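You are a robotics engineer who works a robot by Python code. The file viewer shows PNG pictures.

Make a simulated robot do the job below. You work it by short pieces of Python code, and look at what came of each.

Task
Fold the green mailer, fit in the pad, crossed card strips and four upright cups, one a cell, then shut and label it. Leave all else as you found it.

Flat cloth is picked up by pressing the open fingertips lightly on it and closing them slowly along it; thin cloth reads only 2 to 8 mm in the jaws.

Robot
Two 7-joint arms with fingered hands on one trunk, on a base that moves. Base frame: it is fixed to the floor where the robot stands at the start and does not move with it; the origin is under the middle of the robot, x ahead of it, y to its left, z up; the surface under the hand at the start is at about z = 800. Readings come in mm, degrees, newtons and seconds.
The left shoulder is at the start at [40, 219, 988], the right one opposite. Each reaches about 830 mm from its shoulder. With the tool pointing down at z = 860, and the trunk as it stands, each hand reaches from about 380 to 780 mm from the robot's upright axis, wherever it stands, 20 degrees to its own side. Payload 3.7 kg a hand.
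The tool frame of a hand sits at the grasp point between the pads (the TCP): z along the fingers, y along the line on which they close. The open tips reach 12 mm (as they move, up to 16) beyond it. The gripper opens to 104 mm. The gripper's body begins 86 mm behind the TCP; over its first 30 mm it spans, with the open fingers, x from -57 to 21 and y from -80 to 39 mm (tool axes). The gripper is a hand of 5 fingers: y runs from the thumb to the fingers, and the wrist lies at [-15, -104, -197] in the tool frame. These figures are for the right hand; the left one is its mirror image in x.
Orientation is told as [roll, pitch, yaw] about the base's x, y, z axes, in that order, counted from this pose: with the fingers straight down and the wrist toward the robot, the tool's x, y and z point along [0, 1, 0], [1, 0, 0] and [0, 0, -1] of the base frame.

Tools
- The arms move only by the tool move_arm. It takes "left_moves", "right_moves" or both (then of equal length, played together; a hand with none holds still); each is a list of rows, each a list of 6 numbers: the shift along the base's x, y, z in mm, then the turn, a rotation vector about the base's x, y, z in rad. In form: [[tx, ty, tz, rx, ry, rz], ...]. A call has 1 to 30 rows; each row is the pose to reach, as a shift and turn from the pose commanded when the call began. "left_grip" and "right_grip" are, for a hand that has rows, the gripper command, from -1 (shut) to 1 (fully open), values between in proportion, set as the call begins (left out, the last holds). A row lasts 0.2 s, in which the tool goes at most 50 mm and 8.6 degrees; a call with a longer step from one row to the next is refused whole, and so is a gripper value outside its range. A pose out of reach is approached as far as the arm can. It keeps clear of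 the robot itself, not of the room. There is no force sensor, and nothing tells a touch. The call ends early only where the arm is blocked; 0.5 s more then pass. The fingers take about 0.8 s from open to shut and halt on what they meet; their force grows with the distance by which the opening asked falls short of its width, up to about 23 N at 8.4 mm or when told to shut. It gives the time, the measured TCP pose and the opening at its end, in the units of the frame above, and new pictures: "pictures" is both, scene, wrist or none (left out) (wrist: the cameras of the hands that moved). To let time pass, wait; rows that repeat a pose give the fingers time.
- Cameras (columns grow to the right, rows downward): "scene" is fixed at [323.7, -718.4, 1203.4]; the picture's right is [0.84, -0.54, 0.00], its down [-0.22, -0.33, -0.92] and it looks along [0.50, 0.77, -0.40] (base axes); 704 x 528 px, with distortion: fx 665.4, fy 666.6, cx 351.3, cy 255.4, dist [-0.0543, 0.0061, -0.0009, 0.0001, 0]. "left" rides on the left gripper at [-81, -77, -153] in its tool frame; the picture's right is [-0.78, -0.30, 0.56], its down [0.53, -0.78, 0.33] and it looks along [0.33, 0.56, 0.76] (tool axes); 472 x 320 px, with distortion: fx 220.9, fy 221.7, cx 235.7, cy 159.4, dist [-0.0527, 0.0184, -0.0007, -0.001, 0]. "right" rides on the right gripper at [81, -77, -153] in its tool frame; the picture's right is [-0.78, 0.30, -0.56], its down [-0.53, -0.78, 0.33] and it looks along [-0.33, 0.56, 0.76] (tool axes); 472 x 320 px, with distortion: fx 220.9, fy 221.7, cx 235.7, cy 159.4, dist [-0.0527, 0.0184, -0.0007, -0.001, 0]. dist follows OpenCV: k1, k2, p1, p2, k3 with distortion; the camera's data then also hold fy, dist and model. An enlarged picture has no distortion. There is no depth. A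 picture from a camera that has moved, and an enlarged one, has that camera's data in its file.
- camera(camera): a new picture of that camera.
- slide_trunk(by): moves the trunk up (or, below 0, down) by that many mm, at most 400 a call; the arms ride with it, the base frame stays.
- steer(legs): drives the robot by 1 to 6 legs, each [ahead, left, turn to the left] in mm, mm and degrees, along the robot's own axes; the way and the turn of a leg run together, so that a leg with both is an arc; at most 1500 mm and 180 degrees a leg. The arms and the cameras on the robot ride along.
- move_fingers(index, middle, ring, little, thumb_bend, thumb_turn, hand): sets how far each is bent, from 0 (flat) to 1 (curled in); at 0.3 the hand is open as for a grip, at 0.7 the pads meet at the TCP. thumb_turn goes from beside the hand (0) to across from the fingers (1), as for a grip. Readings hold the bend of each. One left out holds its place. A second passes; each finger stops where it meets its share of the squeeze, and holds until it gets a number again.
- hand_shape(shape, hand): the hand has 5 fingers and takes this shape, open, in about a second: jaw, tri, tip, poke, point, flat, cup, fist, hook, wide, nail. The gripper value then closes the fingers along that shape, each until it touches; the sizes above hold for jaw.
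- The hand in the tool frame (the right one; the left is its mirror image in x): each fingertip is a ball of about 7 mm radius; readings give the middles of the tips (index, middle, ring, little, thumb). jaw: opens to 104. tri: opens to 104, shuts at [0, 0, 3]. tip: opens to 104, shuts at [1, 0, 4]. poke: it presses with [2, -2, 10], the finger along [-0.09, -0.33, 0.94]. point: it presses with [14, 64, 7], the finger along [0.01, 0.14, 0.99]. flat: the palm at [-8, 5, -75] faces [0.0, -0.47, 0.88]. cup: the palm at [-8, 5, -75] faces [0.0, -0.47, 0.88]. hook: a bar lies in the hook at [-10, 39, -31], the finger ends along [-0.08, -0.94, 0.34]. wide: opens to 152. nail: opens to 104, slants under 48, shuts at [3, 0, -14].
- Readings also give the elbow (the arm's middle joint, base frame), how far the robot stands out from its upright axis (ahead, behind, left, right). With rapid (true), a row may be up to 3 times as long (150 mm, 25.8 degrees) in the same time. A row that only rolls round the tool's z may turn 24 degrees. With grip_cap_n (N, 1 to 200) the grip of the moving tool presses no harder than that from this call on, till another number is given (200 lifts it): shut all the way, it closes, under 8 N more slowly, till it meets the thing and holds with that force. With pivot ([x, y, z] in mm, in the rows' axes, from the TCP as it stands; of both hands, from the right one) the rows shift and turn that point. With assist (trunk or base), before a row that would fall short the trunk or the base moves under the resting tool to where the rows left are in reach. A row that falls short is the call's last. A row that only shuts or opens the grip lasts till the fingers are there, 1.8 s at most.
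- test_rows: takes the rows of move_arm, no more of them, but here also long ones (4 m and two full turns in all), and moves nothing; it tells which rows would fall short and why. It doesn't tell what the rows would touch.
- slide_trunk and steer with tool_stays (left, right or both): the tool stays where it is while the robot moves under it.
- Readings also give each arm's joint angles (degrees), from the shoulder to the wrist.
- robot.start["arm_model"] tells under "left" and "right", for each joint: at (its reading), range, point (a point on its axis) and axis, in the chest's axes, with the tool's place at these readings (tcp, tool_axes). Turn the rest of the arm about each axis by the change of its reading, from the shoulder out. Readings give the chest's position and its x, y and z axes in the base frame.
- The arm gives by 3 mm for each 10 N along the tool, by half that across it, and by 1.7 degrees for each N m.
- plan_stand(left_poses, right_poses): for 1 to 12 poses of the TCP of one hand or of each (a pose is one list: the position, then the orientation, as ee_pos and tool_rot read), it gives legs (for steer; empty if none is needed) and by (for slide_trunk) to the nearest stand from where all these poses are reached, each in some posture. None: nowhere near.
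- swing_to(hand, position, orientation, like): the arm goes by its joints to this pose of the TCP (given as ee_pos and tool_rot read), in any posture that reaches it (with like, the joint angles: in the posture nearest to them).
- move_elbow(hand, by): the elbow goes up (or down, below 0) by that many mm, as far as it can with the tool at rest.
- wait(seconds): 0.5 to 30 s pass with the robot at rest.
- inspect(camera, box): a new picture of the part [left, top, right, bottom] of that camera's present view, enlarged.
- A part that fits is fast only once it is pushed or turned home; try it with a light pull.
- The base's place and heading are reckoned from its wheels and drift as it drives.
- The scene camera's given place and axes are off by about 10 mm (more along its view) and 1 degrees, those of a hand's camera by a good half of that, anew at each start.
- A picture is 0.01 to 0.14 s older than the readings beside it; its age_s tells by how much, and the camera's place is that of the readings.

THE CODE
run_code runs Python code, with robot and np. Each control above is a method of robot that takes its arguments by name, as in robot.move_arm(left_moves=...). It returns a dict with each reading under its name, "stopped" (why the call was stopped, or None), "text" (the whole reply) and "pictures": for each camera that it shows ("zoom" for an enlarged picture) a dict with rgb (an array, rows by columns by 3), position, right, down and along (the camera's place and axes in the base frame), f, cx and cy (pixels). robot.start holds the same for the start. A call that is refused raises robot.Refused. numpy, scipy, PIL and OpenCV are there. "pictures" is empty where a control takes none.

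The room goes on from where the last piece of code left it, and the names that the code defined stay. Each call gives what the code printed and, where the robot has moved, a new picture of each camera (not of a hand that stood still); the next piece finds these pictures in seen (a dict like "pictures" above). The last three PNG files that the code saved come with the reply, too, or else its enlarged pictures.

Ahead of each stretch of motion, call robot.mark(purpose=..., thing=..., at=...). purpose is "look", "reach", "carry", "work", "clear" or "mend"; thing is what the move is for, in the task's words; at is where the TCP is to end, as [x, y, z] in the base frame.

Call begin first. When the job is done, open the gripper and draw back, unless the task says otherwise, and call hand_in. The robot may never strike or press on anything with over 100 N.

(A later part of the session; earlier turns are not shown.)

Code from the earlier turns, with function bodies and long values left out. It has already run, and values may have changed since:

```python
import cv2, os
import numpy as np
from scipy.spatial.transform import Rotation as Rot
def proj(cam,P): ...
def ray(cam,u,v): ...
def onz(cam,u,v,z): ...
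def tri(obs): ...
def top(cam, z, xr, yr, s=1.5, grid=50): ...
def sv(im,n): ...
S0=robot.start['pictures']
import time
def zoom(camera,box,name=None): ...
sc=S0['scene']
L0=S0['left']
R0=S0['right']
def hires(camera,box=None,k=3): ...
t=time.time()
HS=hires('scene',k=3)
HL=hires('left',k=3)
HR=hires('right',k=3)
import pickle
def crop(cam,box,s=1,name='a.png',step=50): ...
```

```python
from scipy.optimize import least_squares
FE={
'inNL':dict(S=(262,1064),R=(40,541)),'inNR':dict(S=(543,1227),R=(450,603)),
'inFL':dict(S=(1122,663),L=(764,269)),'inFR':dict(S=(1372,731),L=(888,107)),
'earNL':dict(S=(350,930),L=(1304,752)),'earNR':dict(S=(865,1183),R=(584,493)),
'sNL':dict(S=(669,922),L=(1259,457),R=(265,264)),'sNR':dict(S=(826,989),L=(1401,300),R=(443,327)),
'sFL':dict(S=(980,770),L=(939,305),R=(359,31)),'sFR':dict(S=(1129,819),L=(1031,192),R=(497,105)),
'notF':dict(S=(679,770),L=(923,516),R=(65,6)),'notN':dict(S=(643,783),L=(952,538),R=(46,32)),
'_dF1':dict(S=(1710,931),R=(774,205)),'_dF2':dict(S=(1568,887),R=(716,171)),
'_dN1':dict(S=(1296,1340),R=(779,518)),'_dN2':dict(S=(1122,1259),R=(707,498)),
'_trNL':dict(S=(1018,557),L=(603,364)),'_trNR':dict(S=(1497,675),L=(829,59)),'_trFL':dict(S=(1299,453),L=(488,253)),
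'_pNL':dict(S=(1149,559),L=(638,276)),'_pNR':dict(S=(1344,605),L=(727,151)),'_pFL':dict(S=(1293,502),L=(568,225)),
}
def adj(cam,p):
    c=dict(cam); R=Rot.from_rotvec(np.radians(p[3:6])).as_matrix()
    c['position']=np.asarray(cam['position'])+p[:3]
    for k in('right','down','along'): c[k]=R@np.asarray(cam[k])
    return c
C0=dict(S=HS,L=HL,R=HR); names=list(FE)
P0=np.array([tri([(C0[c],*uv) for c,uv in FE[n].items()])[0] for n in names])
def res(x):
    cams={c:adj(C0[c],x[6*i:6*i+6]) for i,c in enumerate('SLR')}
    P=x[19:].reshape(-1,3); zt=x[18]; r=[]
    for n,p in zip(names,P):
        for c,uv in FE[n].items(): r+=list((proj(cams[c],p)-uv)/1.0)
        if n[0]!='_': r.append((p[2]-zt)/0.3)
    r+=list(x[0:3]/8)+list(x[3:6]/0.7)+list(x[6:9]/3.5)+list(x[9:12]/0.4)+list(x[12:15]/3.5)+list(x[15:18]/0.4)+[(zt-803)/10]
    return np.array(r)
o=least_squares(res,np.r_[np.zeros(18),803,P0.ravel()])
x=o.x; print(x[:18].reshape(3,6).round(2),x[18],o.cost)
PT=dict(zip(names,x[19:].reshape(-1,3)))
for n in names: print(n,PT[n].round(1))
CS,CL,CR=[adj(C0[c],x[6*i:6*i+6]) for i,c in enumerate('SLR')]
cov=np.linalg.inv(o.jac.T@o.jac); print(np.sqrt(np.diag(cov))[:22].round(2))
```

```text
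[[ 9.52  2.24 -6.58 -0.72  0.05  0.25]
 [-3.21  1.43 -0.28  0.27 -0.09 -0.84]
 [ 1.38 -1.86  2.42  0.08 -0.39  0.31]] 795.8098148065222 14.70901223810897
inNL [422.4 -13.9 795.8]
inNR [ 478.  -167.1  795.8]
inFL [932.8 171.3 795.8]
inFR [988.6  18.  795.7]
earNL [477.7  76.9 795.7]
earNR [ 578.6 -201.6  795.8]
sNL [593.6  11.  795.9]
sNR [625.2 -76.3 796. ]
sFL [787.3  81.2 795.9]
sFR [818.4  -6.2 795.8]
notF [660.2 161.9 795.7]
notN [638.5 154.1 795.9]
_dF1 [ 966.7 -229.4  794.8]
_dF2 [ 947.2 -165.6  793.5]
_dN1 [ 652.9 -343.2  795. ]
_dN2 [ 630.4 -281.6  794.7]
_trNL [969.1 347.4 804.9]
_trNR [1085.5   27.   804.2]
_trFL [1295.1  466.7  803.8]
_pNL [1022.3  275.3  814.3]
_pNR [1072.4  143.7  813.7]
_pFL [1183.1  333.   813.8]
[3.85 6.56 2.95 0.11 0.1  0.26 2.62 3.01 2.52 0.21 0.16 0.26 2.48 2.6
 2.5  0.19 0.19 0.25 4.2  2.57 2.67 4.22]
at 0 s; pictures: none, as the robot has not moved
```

```python
TH=np.radians(19.93); U=np.array([np.cos(TH),np.sin(TH),0]); V=np.array([-np.sin(TH),np.cos(TH),0]); Z=np.array([0,0,1.])
O=np.array([706.1,2.4,0])
def W(u,v,z): return O+u*U+v*V+z*Z
def B(p): d=np.asarray(p)-O; return np.array([d@U,d@V,d[2]]) if d.ndim==1 else np.stack([d@U,d@V,d[...,2]],-1)
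def topB(cam,z,ur,vr,s=1.5,grid=50):
    # picture: right=+u, up=+v
    us=np.arange(ur[0],ur[1],1/s); vs=np.arange(vr[1],vr[0],-1/s)
    VV,UU=np.meshgrid(vs,us,indexing='ij')
    P=O+UU[...,None]*U+VV[...,None]*V+z*Z
    uv=proj(cam,P).astype(np.float32)
    im=np.ascontiguousarray(cv2.remap(cam['rgb'],uv[...,0],uv[...,1],cv2.INTER_CUBIC))
    if grid:
        ov=im.copy()
        for u in range(int(np.ceil(ur[0]/grid)*grid),int(ur[1]),grid):
            c=int(round((u-ur[0])*s)); cv2.line(ov,(c,0),(c,im.shape[0]),(255,255,0),1)
        for v in range(int(np.ceil(vr[0]/grid)*grid),int(vr[1]),grid):
            r=int(round((vr[1]-v)*s)); cv2.line(ov,(0,r),(im.shape[1],r),(255,255,0),1)
        im=cv2.addWeighted(im,0.75,ov,0.25,0)
        for u in range(int(np.ceil(ur[0]/grid)*grid),int(ur[1]),grid):
            cv2.putText(im,str(u),(int(round((u-ur[0])*s))+2,12),0,0.4,(255,0,0),1)
        for v in range(int(np.ceil(vr[0]/grid)*grid),int(vr[1]),grid):
            cv2.putText(im,str(v),(2,int(round((vr[1]-v)*s))-2),0,0.4,(255,0,0),1)
    return im
sv(topB(CS,795.8,(-300,300),(-450,200),2),'a.png')
sv(topB(CS,792.8,(-500,1000),(-500,600),0.9,100),'b.png')
sv(topB(CL,792.8,(-500,1000),(-500,600),0.9,100),'c.png')
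for n in names: print(n,B(PT[n]).round(1))
```

```text
inNL [-272.2   81.4  795.8]
inNR [-272.2  -81.6  795.8]
inFL [270.7  81.5 795.8]
inFR [270.9 -81.7 795.7]
earNL [-189.4  147.9  795.7]
earNR [-189.4 -148.4  795.8]
sNL [-102.9   46.4  795.9]
sNR [-102.9  -46.4  796. ]
sFL [103.2  46.4 795.9]
sFR [102.7 -46.3 795.8]
notF [ 11.2 165.6 795.7]
notN [-11.8 165.7 795.9]
_dF1 [ 166.  -306.7  794.8]
_dF2 [ 169.4 -240.1  793.5]
_dN1 [-167.8 -306.8  795. ]
_dN2 [-168.  -241.2  794.7]
_trNL [364.9 234.7 804.9]
_trNR [ 365.  -106.1  804.2]
_trFL [712.  235.7 803.8]
_pNL [390.2 148.8 814.3]
_pNR [392.6   8.  813.7]
_pFL [561.1 148.2 813.8]
at 0 s; pictures: a.png, b.png, c.png
```

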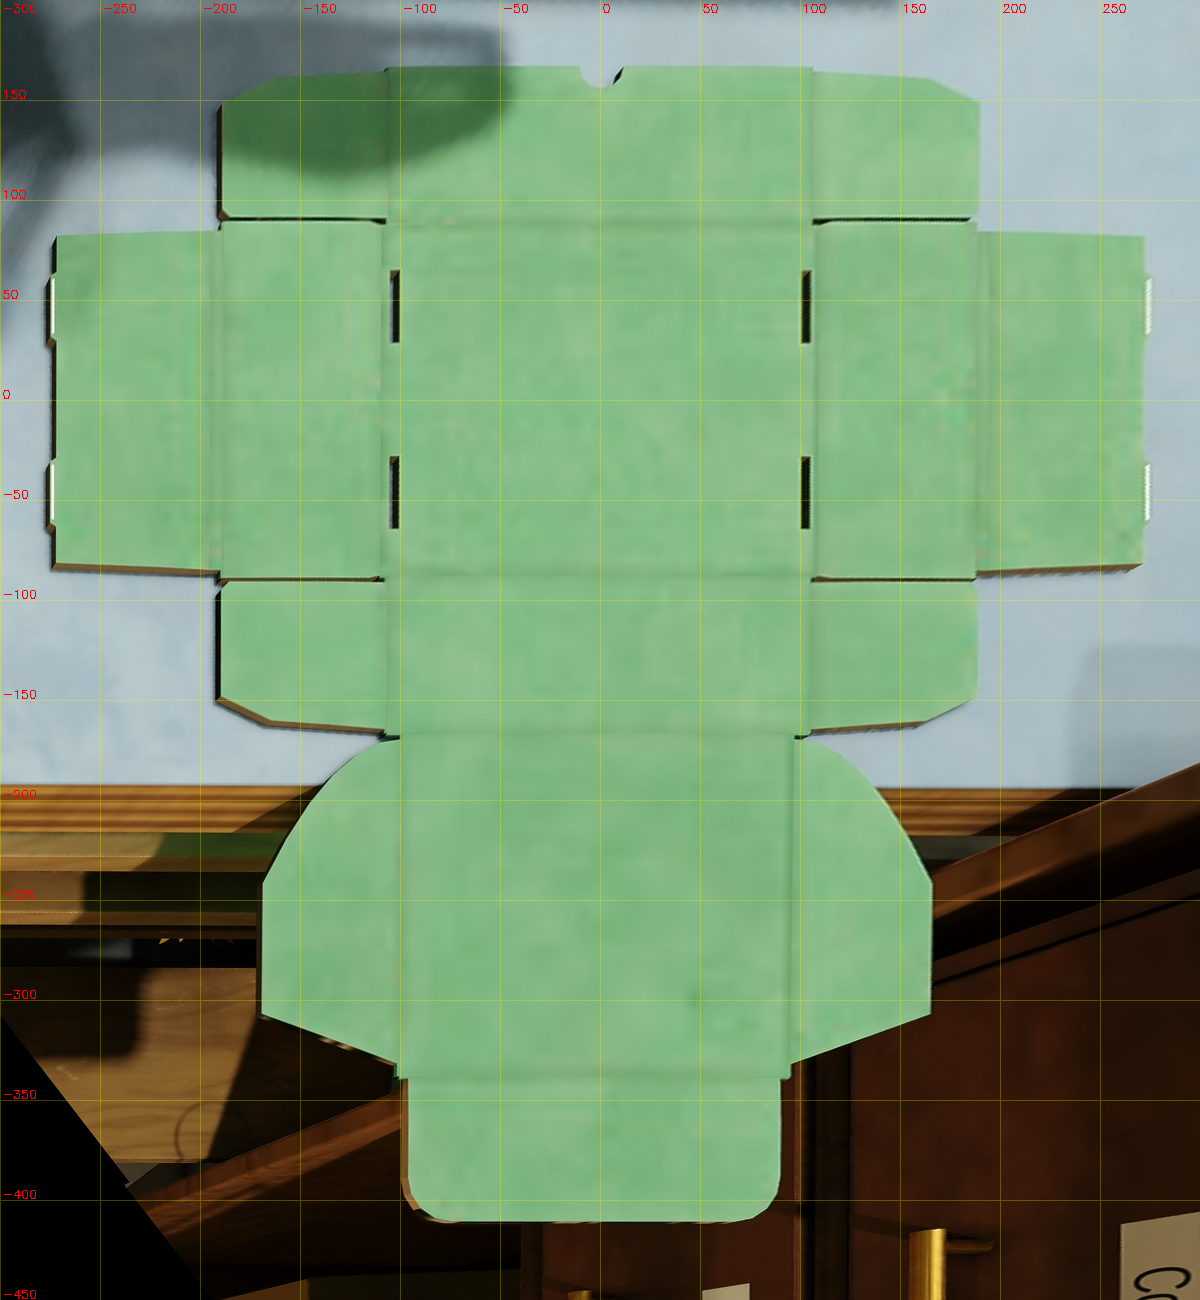

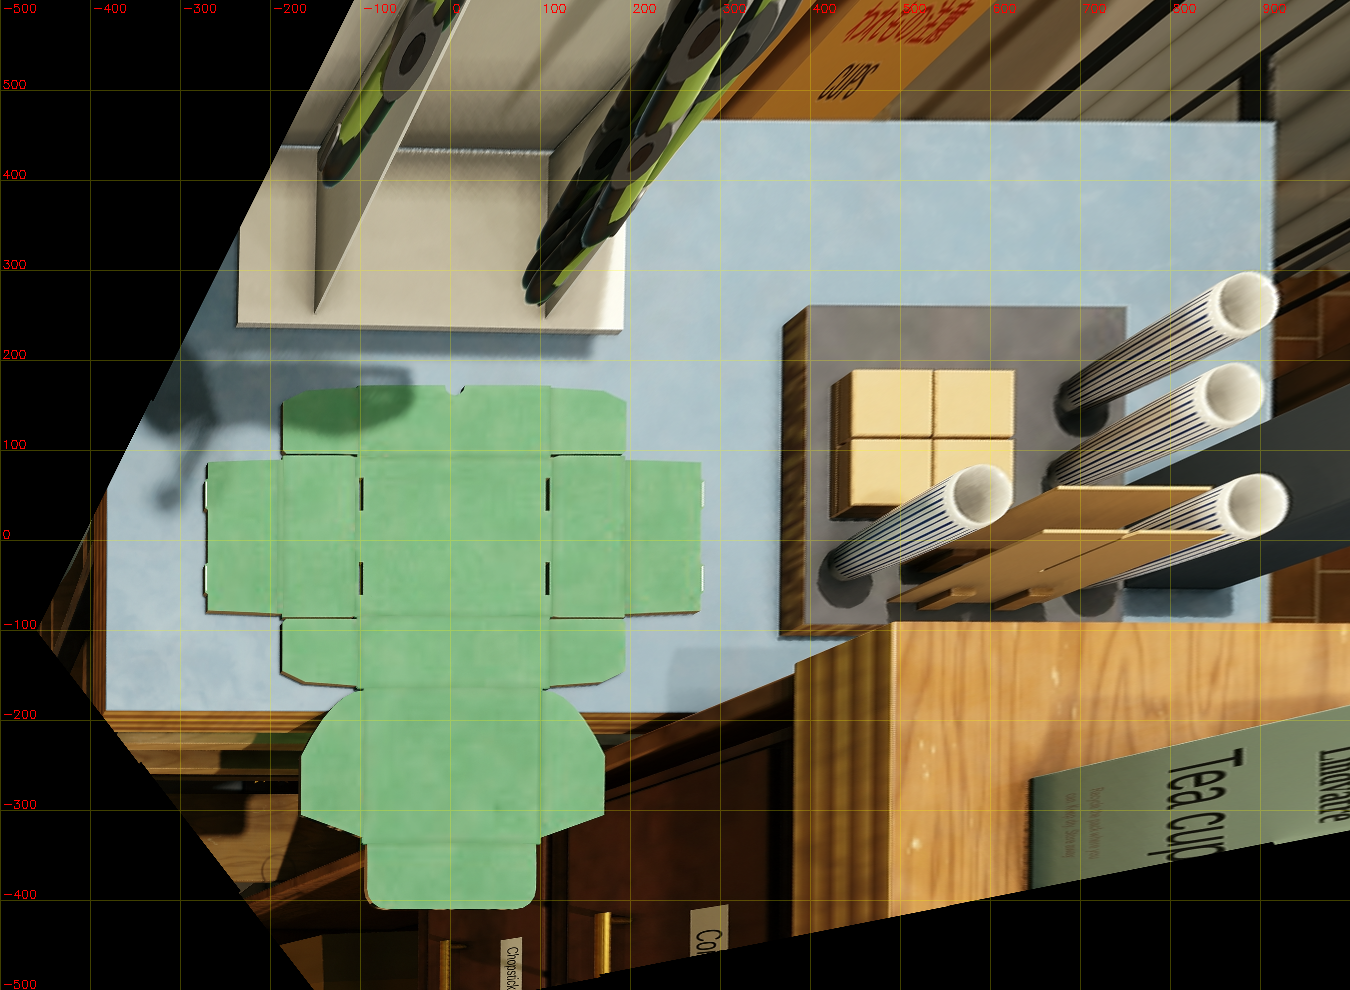

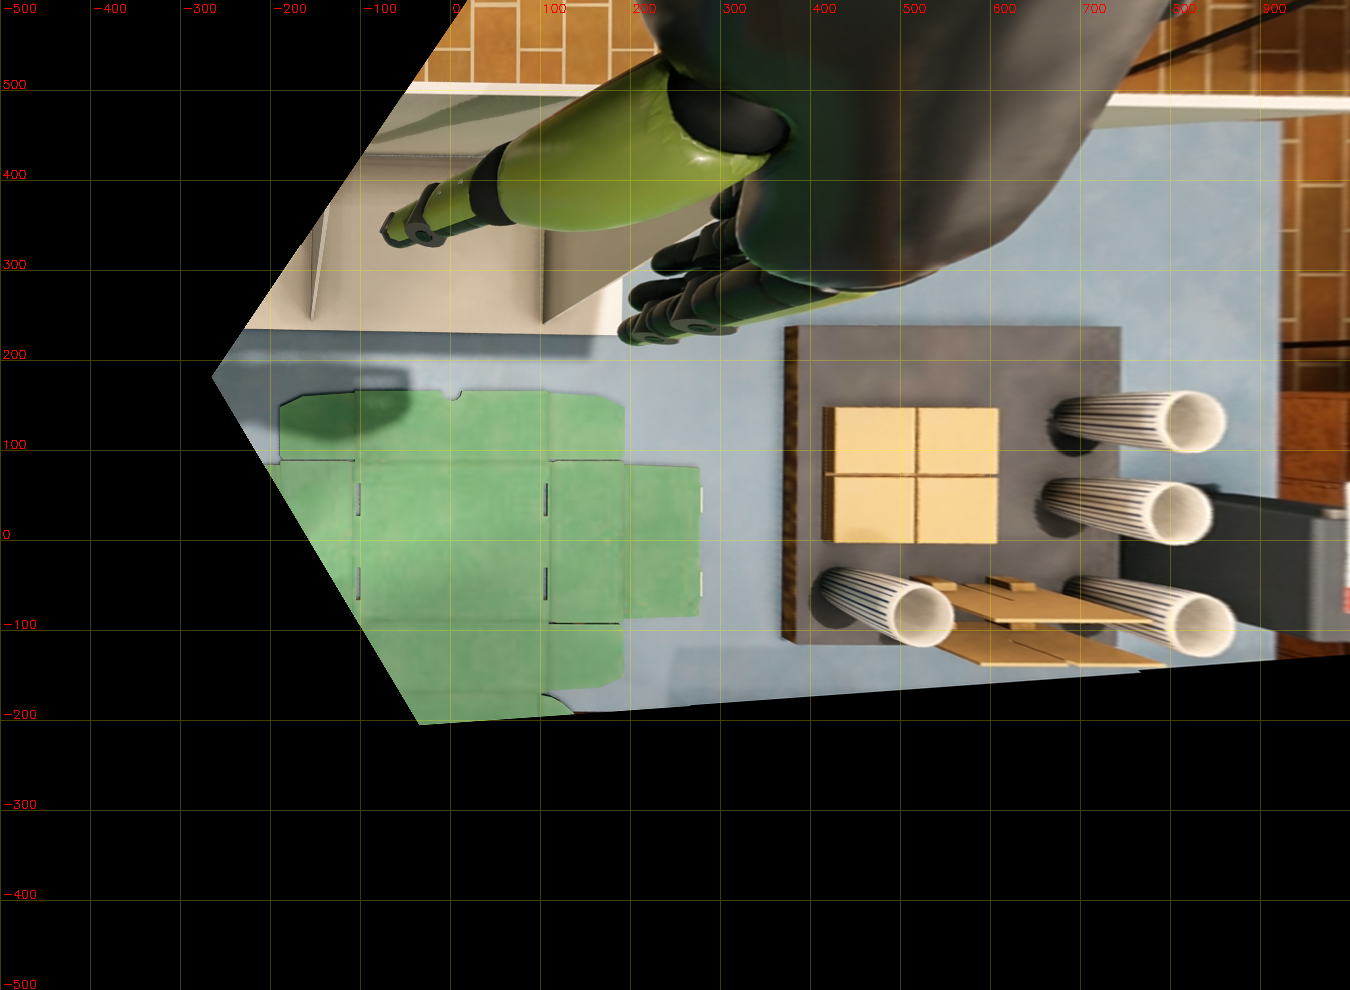

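```python
z1=zoom('scene',[10,170,110,255],'a.png')
z2=zoom('scene',[140,120,260,230],'b.png')
z3=zoom('right',[180,220,280,300],'c.png')
```

```text
at 0 s; pictures: a.png, b.png, c.png
```

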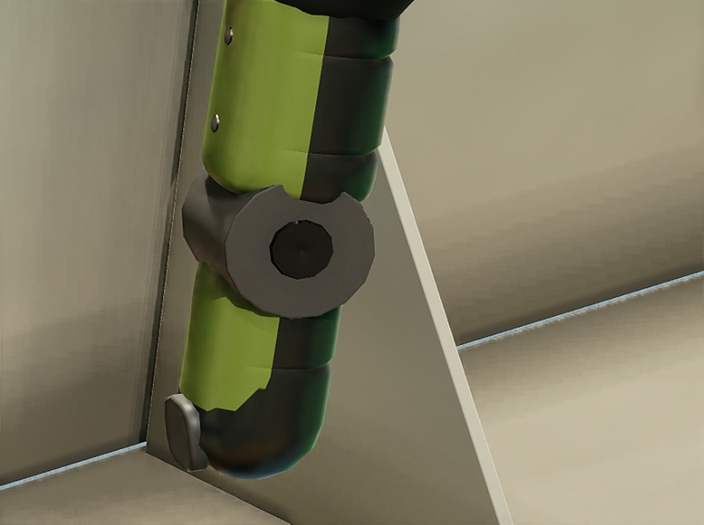

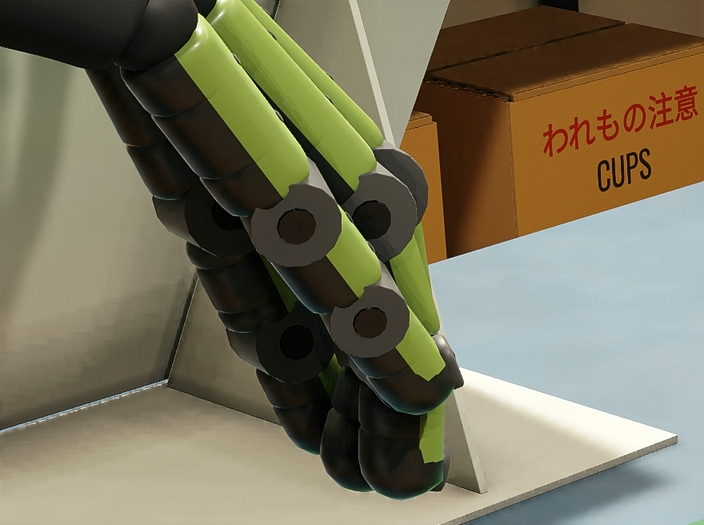

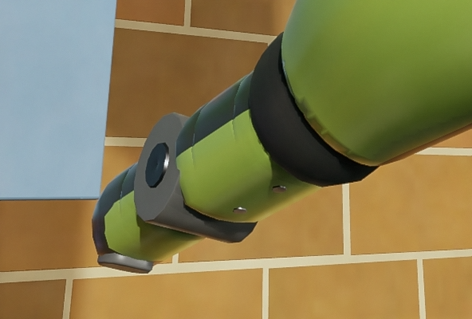

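```python
R0T=np.array([[0,1,0],[1,0,0],[0,0,-1.]]).T   # columns: tool axes in base at rpy 0
def rpy2R(r): return Rot.from_euler('xyz',r,degrees=True).as_matrix()@R0T
def R2rpy(R): return Rot.from_matrix(R@R0T.T).as_euler('xyz',degrees=True)
def planeview(cam,p0,a,b,ar,br,s=3,grid=20):
    A=np.arange(ar[0],ar[1],1/s);Bq=np.arange(br[0],br[1],1/s)
    BB,AA=np.meshgrid(Bq,A,indexing='ij')
    uv=proj(cam,p0+AA[...,None]*a+BB[...,None]*b).astype(np.float32)
    im=np.ascontiguousarray(cv2.remap(cam['rgb'],uv[...,0],uv[...,1],cv2.INTER_CUBIC)); ov=im.copy()
    for x in range(int(np.ceil(ar[0]/grid)*grid),int(ar[1]),grid):
        c=int((x-ar[0])*s); cv2.line(ov,(c,0),(c,im.shape[0]),(255,255,0),1)
    for y in range(int(np.ceil(br[0]/grid)*grid),int(br[1]),grid):
        c=int((y-br[0])*s); cv2.line(ov,(0,c),(im.shape[1],c),(255,255,0),1)
    im=cv2.addWeighted(im,0.75,ov,0.25,0)
    for x in range(int(np.ceil(ar[0]/grid)*grid),int(ar[1]),grid): cv2.putText(im,str(x),(int((x-ar[0])*s)+2,12),0,0.4,(255,0,0),1)
    for y in range(int(np.ceil(br[0]/grid)*grid),int(br[1]),grid): cv2.putText(im,str(y),(2,int((y-br[0])*s)-2),0,0.4,(255,0,0),1)
    return im
st=robot.start
pR=np.array(st['right_ee_pos']);RR=rpy2R(st['right_tool_rot'])
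sv(np.hstack([planeview(CS,pR+RR[:,0]*x,RR[:,1],RR[:,2],(-140,100),(-220,30),3) for x in(0,-45)]),'a.png')
sv(planeview(CR,pR+RR[:,0]*8,RR[:,1],RR[:,2],(-140,100),(-220,30),3),'b.png')
crop(HS,[0,0,1100,950],1,'c.png',100)
```

```text
at 0 s; pictures: a.png, b.png, c.png
```

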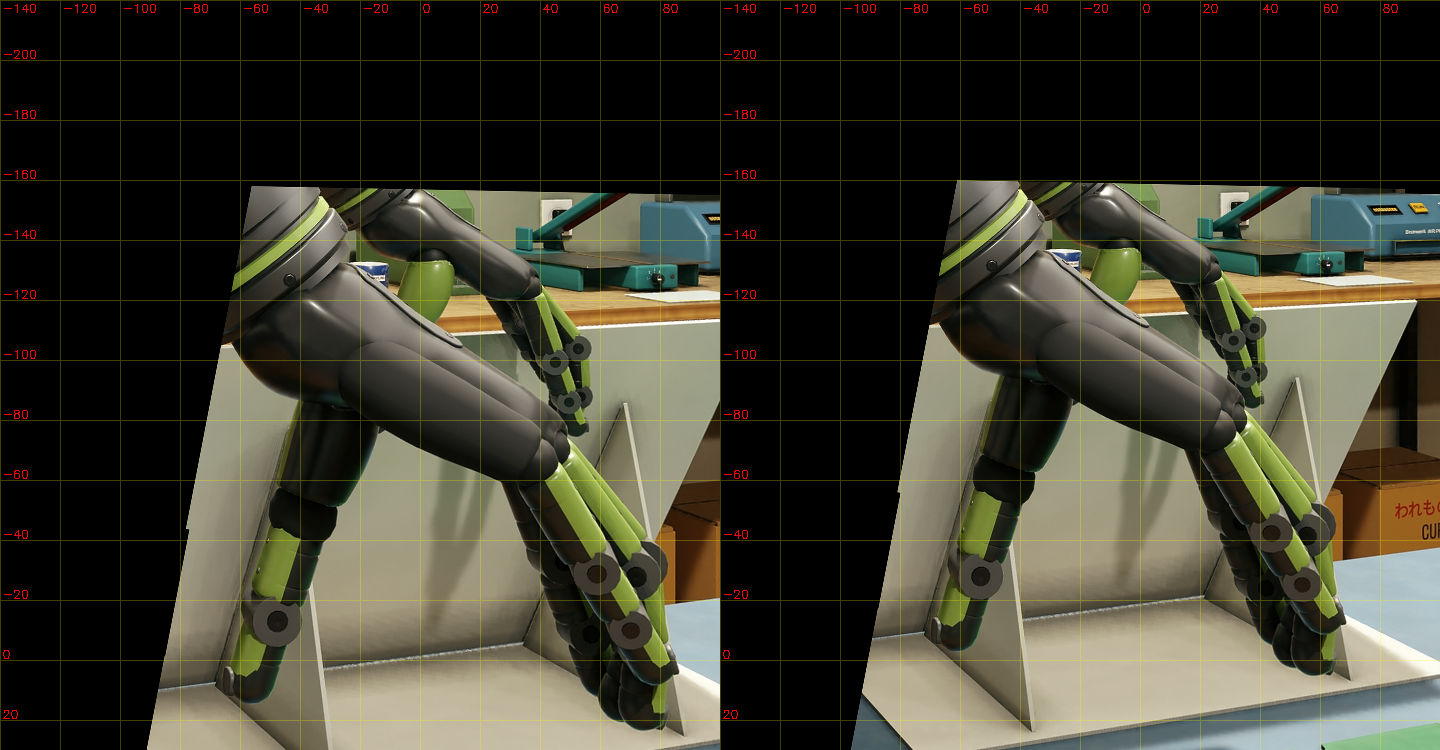

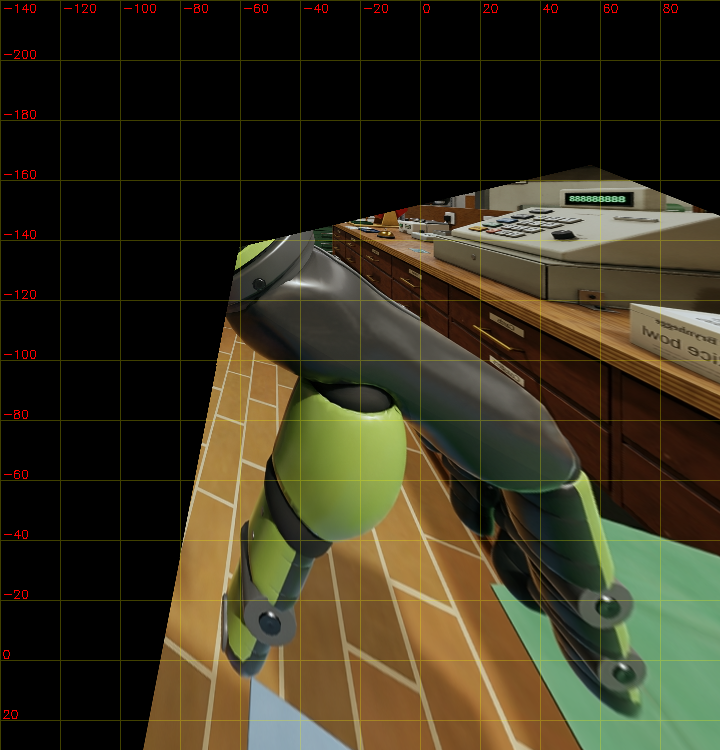

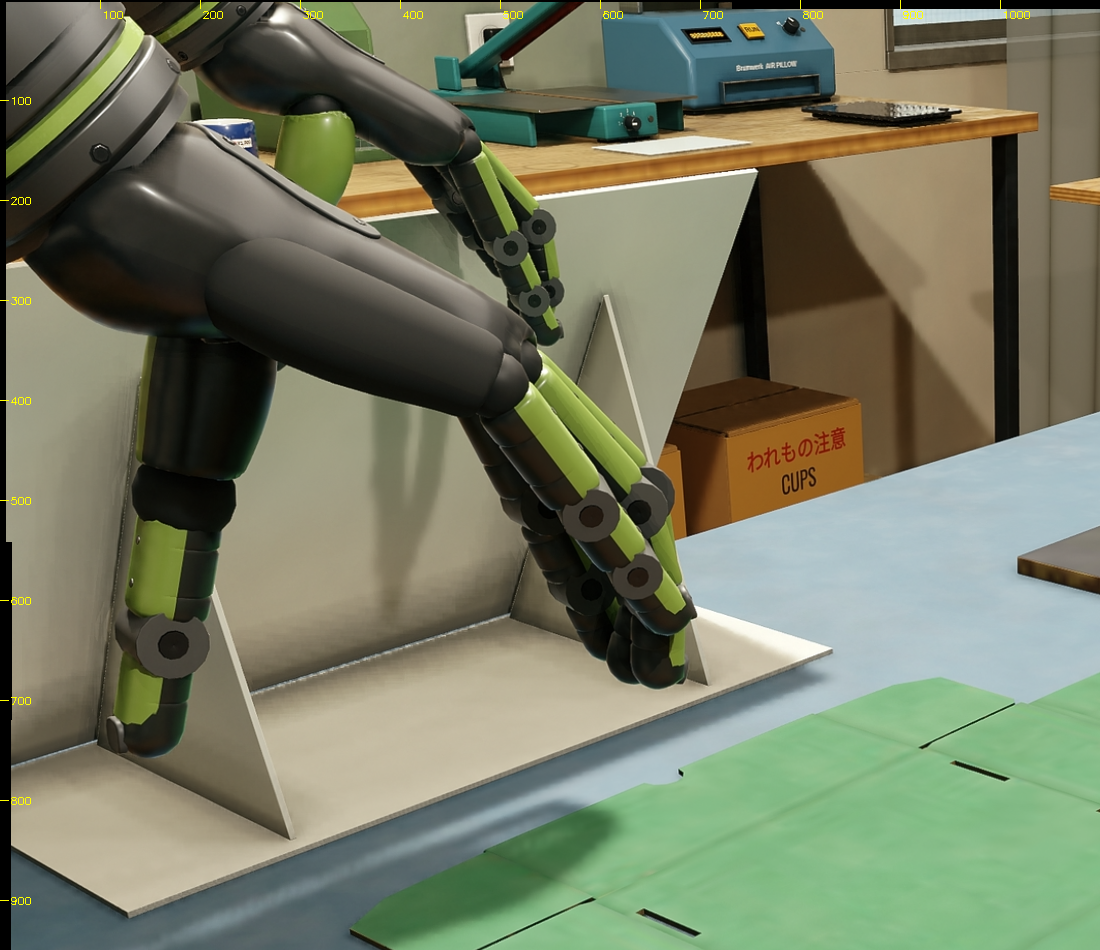

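```python
def tipsW(r,h):
    return np.array(r[h+'_ee_pos'])+np.array(r[h+'_fingertips'])@rpy2R(r[h+'_tool_rot']).T
def overlay(cam,pts,rad=7,col=(255,0,0)):
    c=dict(cam); im=cam['rgb'].copy()
    for p in pts:
        uv=proj(cam,p); d=(p-cam['position'])@cam['along']
        if d>1: cv2.circle(im,(int(uv[0]*16),int(uv[1]*16)),int(cam['f']*rad/d*16),col,1,cv2.LINE_AA,4)
    c['rgb']=im; return c
tp=np.vstack([tipsW(st,'right'),tipsW(st,'left')])
crop(overlay(CS,tp),[50,200,750,800],2,'a.png')
crop(overlay(CR,tp),[560,380,900,920],2,'b.png')
crop(overlay(CL,tp),[560,380,900,920],2,'c.png')
for c in (CS,CR,CL): print(proj(c,tp).round(0).tolist())
```

```text
[[591.0, 625.0], [618.0, 645.0], [639.0, 649.0], [648.0, 595.0], [134.0, 710.0], [535.0, 324.0], [523.0, 319.0], [513.0, 305.0], [493.0, 259.0], [261.0, 346.0]]
[[757.0, 466.0], [796.0, 493.0], [839.0, 515.0], [911.0, 525.0], [643.0, 855.0], [-405.0, -873.0], [-506.0, -961.0], [-623.0, -1093.0], [-872.0, -1444.0], [-1650.0, -1306.0]]
[[8307.0, -2690.0], [10125.0, -3579.0], [15811.0, -6295.0], [-10000.0, 22314.0], [-10000.0, 1359.0], [699.0, 450.0], [662.0, 479.0], [619.0, 499.0], [549.0, 511.0], [817.0, 824.0]]
at 0 s; pictures: a.png, b.png, c.png
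```

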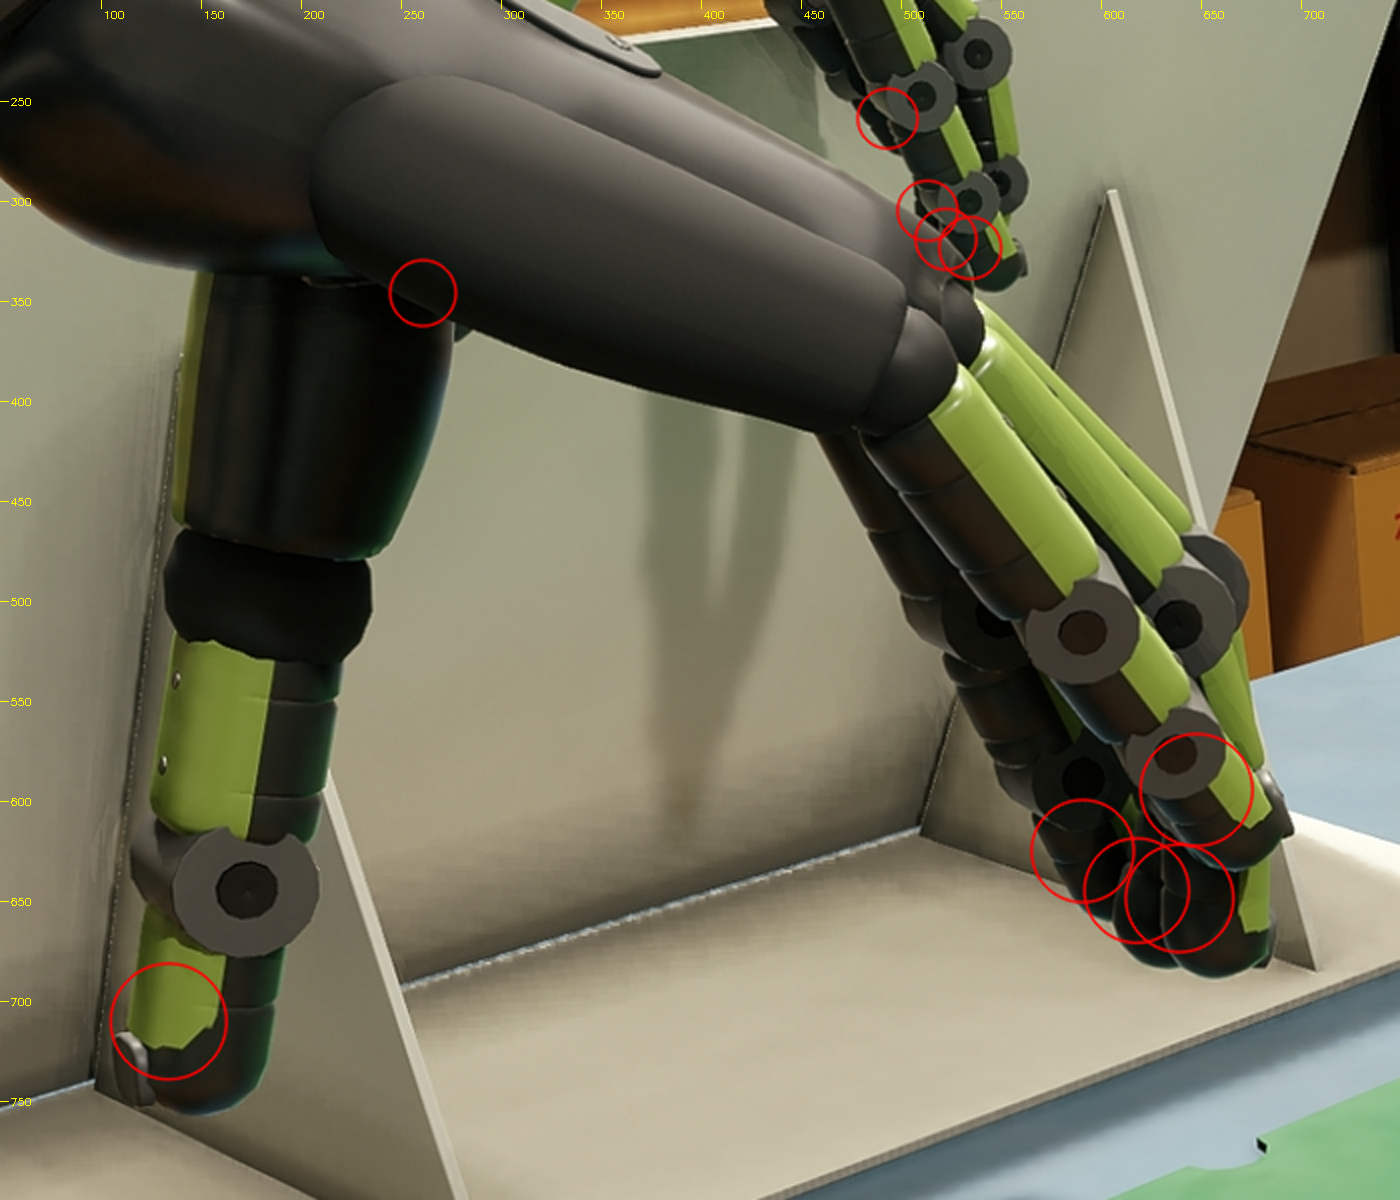

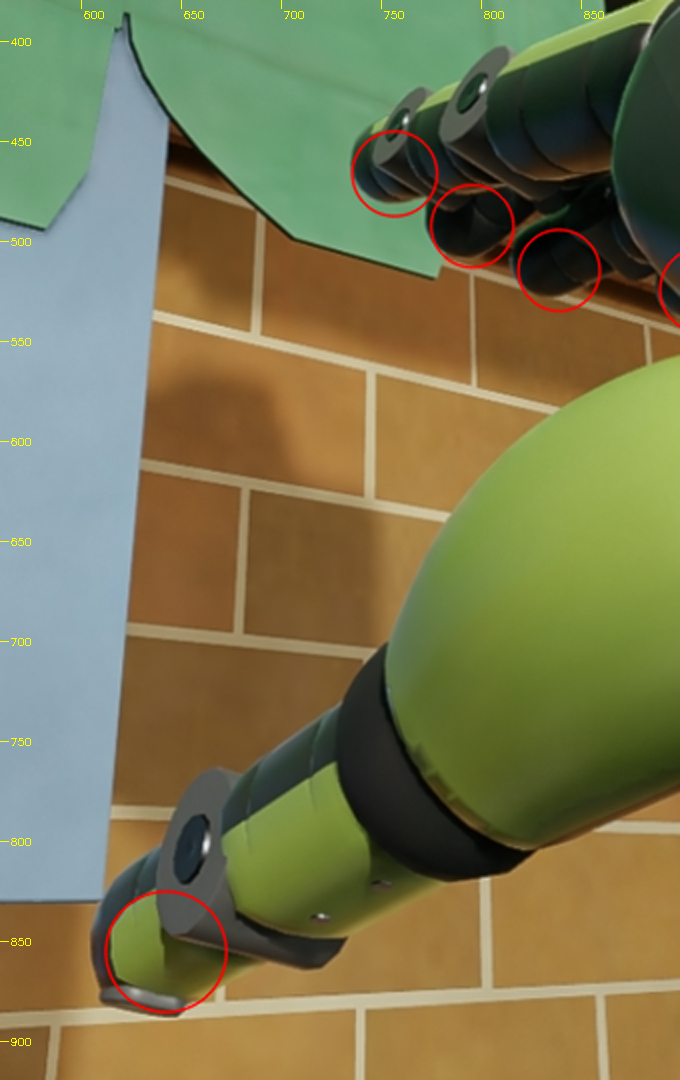

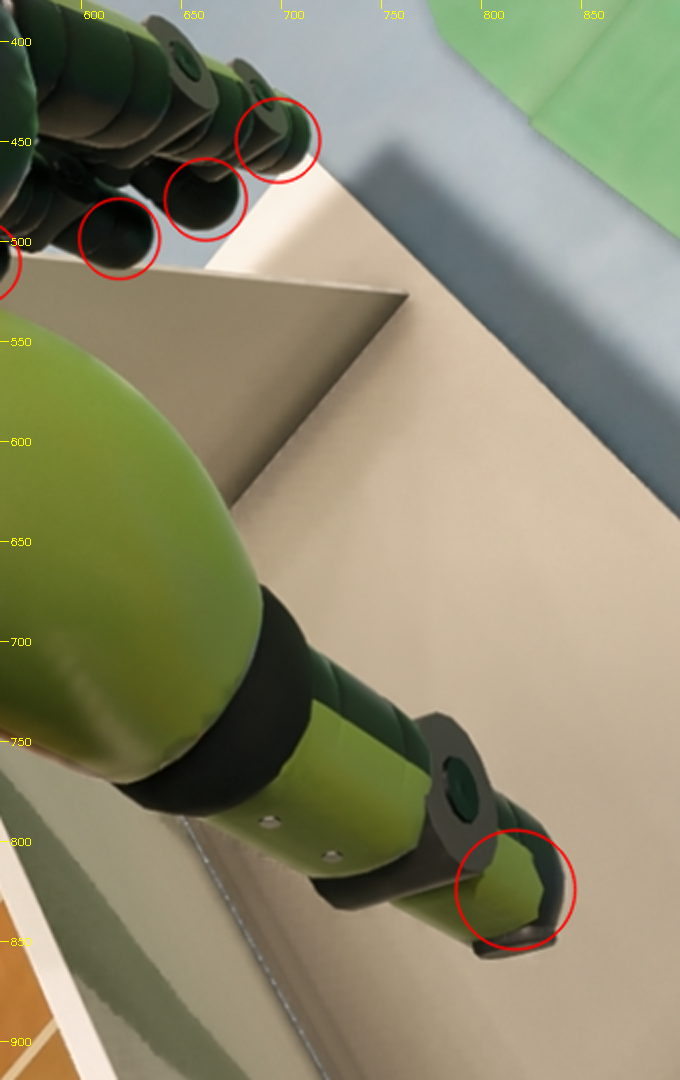

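```python
TO=[('S',4,(150,725)),('S',3,(664,607)),('S',2,(659,661)),('S',1,(632,659)),('S',5,(546,330)),
    ('R',4,(635,852)),('R',0,(756,461)),('R',1,(794,489)),('R',2,(836,508)),
    ('L',9,(815,820)),('L',5,(696,447)),('L',6,(660,476)),('L',7,(617,495))]
def res2(x):
    cams={c:adj(C0[c],x[6*i:6*i+6]) for i,c in enumerate('SLR')}
    r=list(res(x))
    for c,i,uv in TO: r+=list((proj(cams[c],tp[i])-uv)/3.0)
    return np.array(r)
o=least_squares(res2,o.x); x=o.x
print(x[:18].reshape(3,6).round(2),x[18],o.cost, res2(x)[-26:].round(1))
cov=np.linalg.inv(o.jac.T@o.jac); print(np.sqrt(np.diag(cov))[:22].round(2))
PT=dict(zip(names,x[19:].reshape(-1,3)))
CS,CL,CR=[adj(C0[c],x[6*i:6*i+6]) for i,c in enumerate('SLR')]
XCAL=x[:18].copy()
O=np.mean([PT[k] for k in('sNL','sNR','sFL','sFR','inNL','inNR','inFL','inFR')],0); ZB=O[2]; O[2]=0
d=PT['inFL']+PT['inFR']-PT['inNL']-PT['inNR']; TH=np.arctan2(d[1],d[0]); U=np.array([np.cos(TH),np.sin(TH),0]); V=np.array([-np.sin(TH),np.cos(TH),0])
print(O,np.degrees(TH),ZB)
for n in names: print(n,B(PT[n]).round(1))
for n,obs in dict(standtop=[(CS,755,170),(CL,345,317)],gus=[(CS,707,685),(CL,763,528)],gusN=[(CS,291,837),(CL,1073,846)],
   cabtop=[(CS,1566,630),(CR,733,5)],cabbot=[(CS,1561,698),(CR,724,50)],tea=[(CS,1939,623),(CR,855,30)]).items():
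    P,e=tri(obs); print(n,B(P).round(0),e)
for z in (150,250,350): print(z,[B(onz(CR,u,v,z)).round(0) for u,v in[(30,838),(100,855),(160,920),(175,990)]],[onz(CR,u,v,z).round(0) for u,v in[(30,838),(100,855),(160,920),(175,990)]])
print(B(np.array([0,0,0.])))
```

```text
[[ 7.78  9.27 -4.97 -0.71  0.08  0.22]
 [-5.7   0.8   1.54  0.12 -0.05 -0.99]
 [ 0.15 -3.43  3.9   0.32 -0.33  0.39]] 801.8541218006226 25.804414848929838 [-0.9 -0.1  0.2  0.1 -1.1  0.1  0.5 -0.6 -1.  -0.2  1.4 -1.4 -0.5  0.9
 -0.3  0.2  0.2  1.2 -0.7 -1.5  0.   0.5  0.1  0.6  0.3  0.8]
[1.25 1.68 1.22 0.09 0.09 0.1  0.54 1.04 0.86 0.16 0.13 0.15 0.6  0.96
 0.95 0.14 0.14 0.12 0.86 0.59 0.77 0.9 ]
[700.05173172   0.93553196   0.        ] 19.903835712614367 801.8742827285957
inNL [-268.9   80.2  801.9]
inNR [-268.8  -80.7  801.9]
inFL [267.8  80.4 801.8]
inFR [267.8 -80.8 801.7]
earNL [-186.5  146.9  801.7]
earNR [-186.9 -146.6  801.9]
sNL [-101.1   46.1  801.9]
sNR [-101.3  -45.7  802. ]
sFL [102.5  46.1 801.9]
sFR [101.9 -45.7 801.9]
notF [ 11.8 164.2 801.8]
notN [-11.  164.2 802. ]
_dF1 [ 165.4 -302.8  800.1]
_dF2 [ 168.6 -237.   798.9]
_dN1 [-165.1 -302.9  800.6]
_dN2 [-165.5 -238.1  800.5]
_trNL [360.1 231.4 811.1]
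_trNR [ 360.7 -105.2  810.2]
_trFL [701.5 231.5 810.1]
_pNL [385.4 146.6 820.3]
_pNR [387.9   7.6 819.6]
_pFL [553.6 145.6 819.8]
standtop [ 184.  266. 1064.] [np.float64(0.6), np.float64(0.6)]
gus [ 99. 238. 802.] [np.float64(0.4), np.float64(0.4)]
gusN [-152.  243.  803.] [np.float64(0.0), np.float64(0.0)]
cabtop [ 241. -193.  890.] [np.float64(0.9), np.float64(0.9)]
cabbot [ 224. -201.  864.] [np.float64(1.1), np.float64(1.1)]
tea [ 332. -332.  897.] [np.float64(0.3), np.float64(0.3)]
150 [array([-408.,  158.,  150.]), array([-425.,   99.,  150.]), array([-487.,   30.,  150.]), array([-551.,   -1.,  150.])] [array([262.,  11., 150.]), array([267., -51., 150.]), array([ 232., -136.,  150.]), array([ 182., -188.,  150.])]
250 [array([-403.,  141.,  250.]), array([-419.,   87.,  250.]), array([-475.,   26.,  250.]), array([-533.,   -3.,  250.])] [array([273.,  -4., 250.]), array([277., -59., 250.]), array([ 245., -136.,  250.]), array([ 200., -183.,  250.])]
350 [array([-399.,  124.,  350.]), array([-412.,   76.,  350.]), array([-462.,   21.,  350.]), array([-514.,   -4.,  350.])] [array([283., -18., 350.]), array([287., -68., 350.]), array([ 258., -137.,  350.]), array([ 218., -178.,  350.])]
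[-658.55287292  237.44771186    0.        ]
at 0 s; pictures: none, as the robot has not moved
```

```python
AM=robot.start['arm_model']
class Arm:
    def __init__(s,h):
        m=AM[h]; s.h=h; s.at=np.array(m['at']); s.rng=np.array(m['range']); s.pt=np.array(m['point']); s.ax=np.array(m['axis']); s.ax/=np.linalg.norm(s.ax,axis=1)[:,None]
        s.tcp=np.array(m['tcp']); A=np.array(m['tool_axes']).T; u,_,vt=np.linalg.svd(A); s.R=u@vt
    def fk(s,q):
        R=np.eye(3);t=np.zeros(3);P=[];A=[]
        for i in range(7):
            p=R@s.pt[i]+t; a=R@s.ax[i]; P.append(p);A.append(a)
            th=np.radians(q[i]-s.at[i]); K=np.array([[0,-a[2],a[1]],[a[2],0,-a[0]],[-a[1],a[0],0]])
            Q=np.eye(3)+np.sin(th)*K+(1-np.cos(th))*K@K
            R=Q@R; t=Q@(t-p)+p
        return R@s.tcp+t,R@s.R,np.array(P),np.array(A)
    def ik(s,p,R,q0,it=60,mid=0.0,margin=2):
        q=np.array(q0,float); lo=s.rng[:,0]+margin; hi=s.rng[:,1]-margin
        for k in range(it):
            pp,RR,P,A=s.fk(q)
            e=np.r_[p-pp,200*Rot.from_matrix(R@RR.T).as_rotvec()]
            n=np.linalg.norm(e)
            if n<0.3 and (mid==0 or k>15): break
            if n>60: e*=60/n
            J=np.vstack([np.cross(A,pp-P).T,200*A.T]); w=np.ones(7)
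            g=-mid*((q-(lo+hi)/2)/((hi-lo)/2))**5 if (mid and k<it-10 and k<14) else np.zeros(7)
            for _ in range(3):
                Jw=J*w; Ji=Jw.T@np.linalg.inv(Jw@Jw.T+25*np.eye(6))
                dq=np.degrees(Ji@e+(np.eye(7)-Ji@Jw)@(g*w))*w
                bad=((q+dq>hi)&(q>=hi-1e-6))|((q+dq<lo)&(q<=lo+1e-6))
                if not (bad&(w>0)).any(): break
                w[bad]=0
            q=np.clip(q+np.clip(dq,-15,15),lo,hi)
        pp,RR,P,A=s.fk(q)
        return q,np.linalg.norm(p-pp),np.degrees(np.linalg.norm(Rot.from_matrix(R@RR.T).as_rotvec()))
ARM=dict(left=Arm('left'),right=Arm('right'))
for h in ARM:
    p,R,P,A=ARM[h].fk(st[h+'_joint angles']); print(p,P.round(0).tolist())
    print(np.linalg.norm(P[3]-P[1]),np.linalg.norm(P[5]-P[3]),R.T@(P[5]-p),R.T@A[6])
def Rz(a): return Rot.from_euler('z',a,degrees=True).as_matrix()
# reach by yaw/pitch, right arm, chest at height hc
A_=ARM['right']
for hc in (988,1100):
  for (x,y) in [(450,-100),(600,-100),(600,100),(750,-100)]:
    print('chest',hc,'xy',x,y)
    for pitch in (-40,-20,0,20,40):
        row=''
        for yaw in range(-120,181,20):
            R=rpy2R([0,pitch,yaw]); ok=False
            for q0 in (st['right_joint angles'],[60,30,-30,70,-90,60,-90],[60,50,-60,70,0,60,0]):
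                q,ep,er=A_.ik(np.array([x,y,815-hc]),R,q0,40)
                if ep<1 and er<0.5: ok=True;break
            row+=(' %4d'%yaw) if ok else '    .'
        print('%4d'%pitch,row)
```

```text
[555.26815601 189.04097453  36.52385524] [[38.0, 151.0, 1.0], [38.0, 219.0, 1.0], [122.0, 265.0, 2.0], [322.0, 361.0, 21.0], [375.0, 318.0, 89.0], [450.0, 204.0, 233.0], [484.0, 204.0, 190.0]]
317.8009623737806 293.42907093127764 [  15.04094935 -104.46798923 -197.18729778] [-3.93455886e-05 -6.01774717e-01 -7.98665880e-01]
[ 438.5231142  -215.39023697   32.70446105] [[38.0, -150.0, 1.0], [38.0, -219.0, 1.0], [104.0, -287.0, 6.0], [266.0, -438.0, 33.0], [299.0, -378.0, 101.0], [334.0, -230.0, 230.0], [367.0, -230.0, 186.0]]
317.8875584656157 293.5069507556441 [ -15.05914683 -104.48744811 -197.26782782] [3.93634569e-05 6.01806351e-01 7.98642044e-01]
chest 988 xy 450 -100
 -40     .    .    .  -60  -40  -20    0   20   40   60   80  100  120    .    .    .
 -20     . -100  -80  -60  -40  -20    0   20   40   60   80  100  120  140  160    .
   0  -120 -100  -80  -60  -40  -20    0   20   40   60   80  100  120  140  160  180
  20  -120 -100  -80  -60  -40  -20    0   20   40   60   80  100  120  140  160  180
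  40  -120 -100  -80  -60  -40  -20    0   20   40   60   80  100  120  140  160  180
chest 988 xy 600 -100
 -40     .    .    .  -60  -40  -20    0   20   40   60   80    .    .    .    .    .
 -20     .    .  -80  -60  -40  -20    0   20   40   60   80  100    .    .    .    .
   0     . -100  -80  -60  -40  -20    0   20   40   60   80  100    .    .    .    .
  20  -120 -100  -80  -60  -40  -20    0   20   40   60   80  100  120  140  160  180
  40  -120 -100  -80  -60  -40  -20    .    .    .    .   80  100  120  140  160  180
chest 988 xy 600 100
 -40     .    .    .    .    .  -20    0   20   40   60   80    .    .    .    .    .
 -20     .    .    .    .    .  -20    0   20   40   60   80    .    .    .    .    .
   0     .    .    .    .    .  -20    0   20   40   60   80    .    .    .    .    .
  20     .    .    .    .    .    .    .    .    .    .    .    .    .    .    .    .
  40  -120 -100    .    .    .    .    .    .    .    .    .    .    .    .    .    .
chest 988 xy 750 -100
 -40     .    .    .    .  -40  -20    0   20   40    .    .    .    .    .    .    .
 -20     .    .    .    .    .  -20    0   20   40    .    .    .    .    .    .    .
   0     .    .    .    .    .    .    .    .    .    .    .    .    .    .    .    .
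  20     .    .    .    .    .    .    .    .    .    .    .    .    .    .    .    .
  40     .    .    .    .    .    .    .    .    .    .    .    .    .    .    .    .
chest 1100 xy 450 -100
 -40     .    .    .  -60  -40  -20    0   20   40   60   80  100  120    .    .    .
 -20  -120 -100  -80  -60  -40  -20    0   20   40   60   80  100  120  140  160    .
   0  -120 -100  -80  -60  -40  -20    0   20   40   60   80  100  120  140  160  180
  20  -120 -100  -80  -60  -40  -20    0   20   40   60   80  100  120  140  160  180
  40  -120 -100  -80  -60  -40  -20    0   20   40   60   80  100  120  140  160  180
chest 1100 xy 600 -100
 -40     .    .    .  -60  -40  -20    0   20   40   60   80    .    .    .    .    .
 -20     .    .  -80  -60  -40  -20    0   20   40   60   80    .    .    .    .    .
   0     .    .  -80  -60  -40  -20    0   20   40   60   80  100    .    .    .    .
  20  -120 -100  -80  -60  -40  -20    0   20   40   60   80  100  120  140  160  180
  40  -120 -100  -80  -60  -40  -20    .    .    .    .   80  100  120  140  160  180
chest 1100 xy 600 100
 -40     .    .    .    .    .  -20    0   20   40   60   80    .    .    .    .    .
 -20     .    .    .    .    .  -20    0   20   40   60   80    .    .    .    .    .
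   0     .    .    .    .    .  -20    0   20   40   60   80    .    .    .    .    .
  20     .    .    .    .    .    .    .    .    .    .    .    .    .    .    .    .
  40  -120 -100    .    .    .    .    .    .    .    .    .    .    .    .    .    .
chest 1100 xy 750 -100
 -40     .    .    .    .    .  -20    0   20   40    .    .    .    .    .    .    .
 -20     .    .    .    .    .  -20    0   20   40    .    .    .    .    .    .    .
   0     .    .    .    .    .    .    .    .    .    .    .    .    .    .    .    .
  20     .    .    .    .    .    .    .    .    .    .    .    .    .    .    .    .
  40     .    .    .    .    .    .    .    .    .    .    .    .    .    .    .    .
at 0 s; pictures: none, as the robot has not moved
```

```python
CMD={h:(np.array(st[h+'_ee_pos']),rpy2R(st[h+'_tool_rot'])) for h in('left','right')}
def row(h,p,R):
    p0,R0=CMD[h]; return [float(a) for a in np.r_[np.asarray(p)-p0,Rot.from_matrix(R@R0.T).as_rotvec()]]
for p,rpy in [((320,-60,815),(0,-20,0)),((320,-60,815),(0,-20,45)),((320,-60,815),(0,0,60)),((380,-40,815),(0,-20,0)),((400,0,880),(0,0,0)),((560,-60,815),(0,0,90)),((790,-40,815),(0,0,0)),((780,-60,815),(0,-15,0))]:
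    r=robot.test_rows(right_moves=[row('right',p,rpy2R(rpy))]); print(p,rpy,r['text'])
print(r.keys())
```

```text
(320, -60, 815) (0, -20, 0) right hand would fall short: row 1 (row 1: joint 4 at its end (1 is at the shoulder); short by 128.0 mm and 9.0 degrees; the last pose is in reach with the trunk moved by 150.0 mm; with assist the robot looks for a place from which the rows are in reach)
right fingertips at the last pose, as now bent (base frame): [[374.0, -54.0, 834.0], [376.0, -71.0, 833.0], [374.0, -88.0, 837.0], [366.0, -103.0, 854.0], [264.0, -60.0, 795.0]]
(320, -60, 815) (0, -20, 45) right hand would fall short: row 1 (row 1: joint 4 at its end (1 is at the shoulder); short by 118.0 mm and 20.0 degrees; the last pose is in reach with the trunk moved by 150.0 mm; with assist the robot looks for a place from which the rows are in reach)
right fingertips at the last pose, as now bent (base frame): [[354.0, -16.0, 834.0], [367.0, -28.0, 833.0], [378.0, -41.0, 837.0], [382.0, -57.0, 854.0], [280.0, -98.0, 795.0]]
(320, -60, 815) (0, 0, 60) every row is in reach
right fingertips at the last pose, as now bent (base frame): [[343.0, -7.0, 814.0], [358.0, -14.0, 813.0], [373.0, -23.0, 817.0], [385.0, -32.0, 836.0], [289.0, -111.0, 815.0]]
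(380, -40, 815) (0, -20, 0) every row is in reach
right fingertips at the last pose, as now bent (base frame): [[434.0, -34.0, 834.0], [436.0, -51.0, 833.0], [434.0, -68.0, 837.0], [426.0, -83.0, 854.0], [324.0, -40.0, 795.0]]
(400, 0, 880) (0, 0, 0) every row is in reach
right fingertips at the last pose, as now bent (base frame): [[457.0, 6.0, 879.0], [458.0, -11.0, 878.0], [458.0, -28.0, 882.0], [456.0, -43.0, 901.0], [340.0, 0.0, 880.0]]
(560, -60, 815) (0, 0, 90) right hand would fall short: row 1 (row 1: joint 7 at its end (1 is at the shoulder); short by 130.0 mm and 42.0 degrees; another posture of the arm reaches the last pose; with assist the robot looks for a place from which the rows are in reach)
right fingertips at the last pose, as now bent (base frame): [[553.0, -2.0, 814.0], [570.0, -1.0, 813.0], [587.0, -1.0, 817.0], [602.0, -3.0, 836.0], [559.0, -119.0, 815.0]]
(790, -40, 815) (0, 0, 0) right hand would fall short: row 1 (row 1: the arm is stretched; short by 64.0 mm and 0.0 degrees; no clear posture reaches the last pose from here; it does with the base 200.0 mm ahead and 0.0 to the left; with assist the robot looks for a place from which the rows are in reach)
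right fingertips at the last pose, as now bent (base frame): [[847.0, -34.0, 814.0], [848.0, -51.0, 813.0], [848.0, -68.0, 817.0], [846.0, -83.0, 836.0], [730.0, -40.0, 815.0]]
(780, -60, 815) (0, -15, 0) every row is in reach
right fingertips at the last pose, as now bent (base frame): [[836.0, -54.0, 829.0], [837.0, -71.0, 828.0], [836.0, -88.0, 832.0], [829.0, -103.0, 850.0], [722.0, -60.0, 800.0]]
dict_keys(['stopped', 'text', 'every row is in reach', 'right fingertips at the last pose, as now bent (base frame)', 'pictures'])
at 0 s; pictures: scene
```

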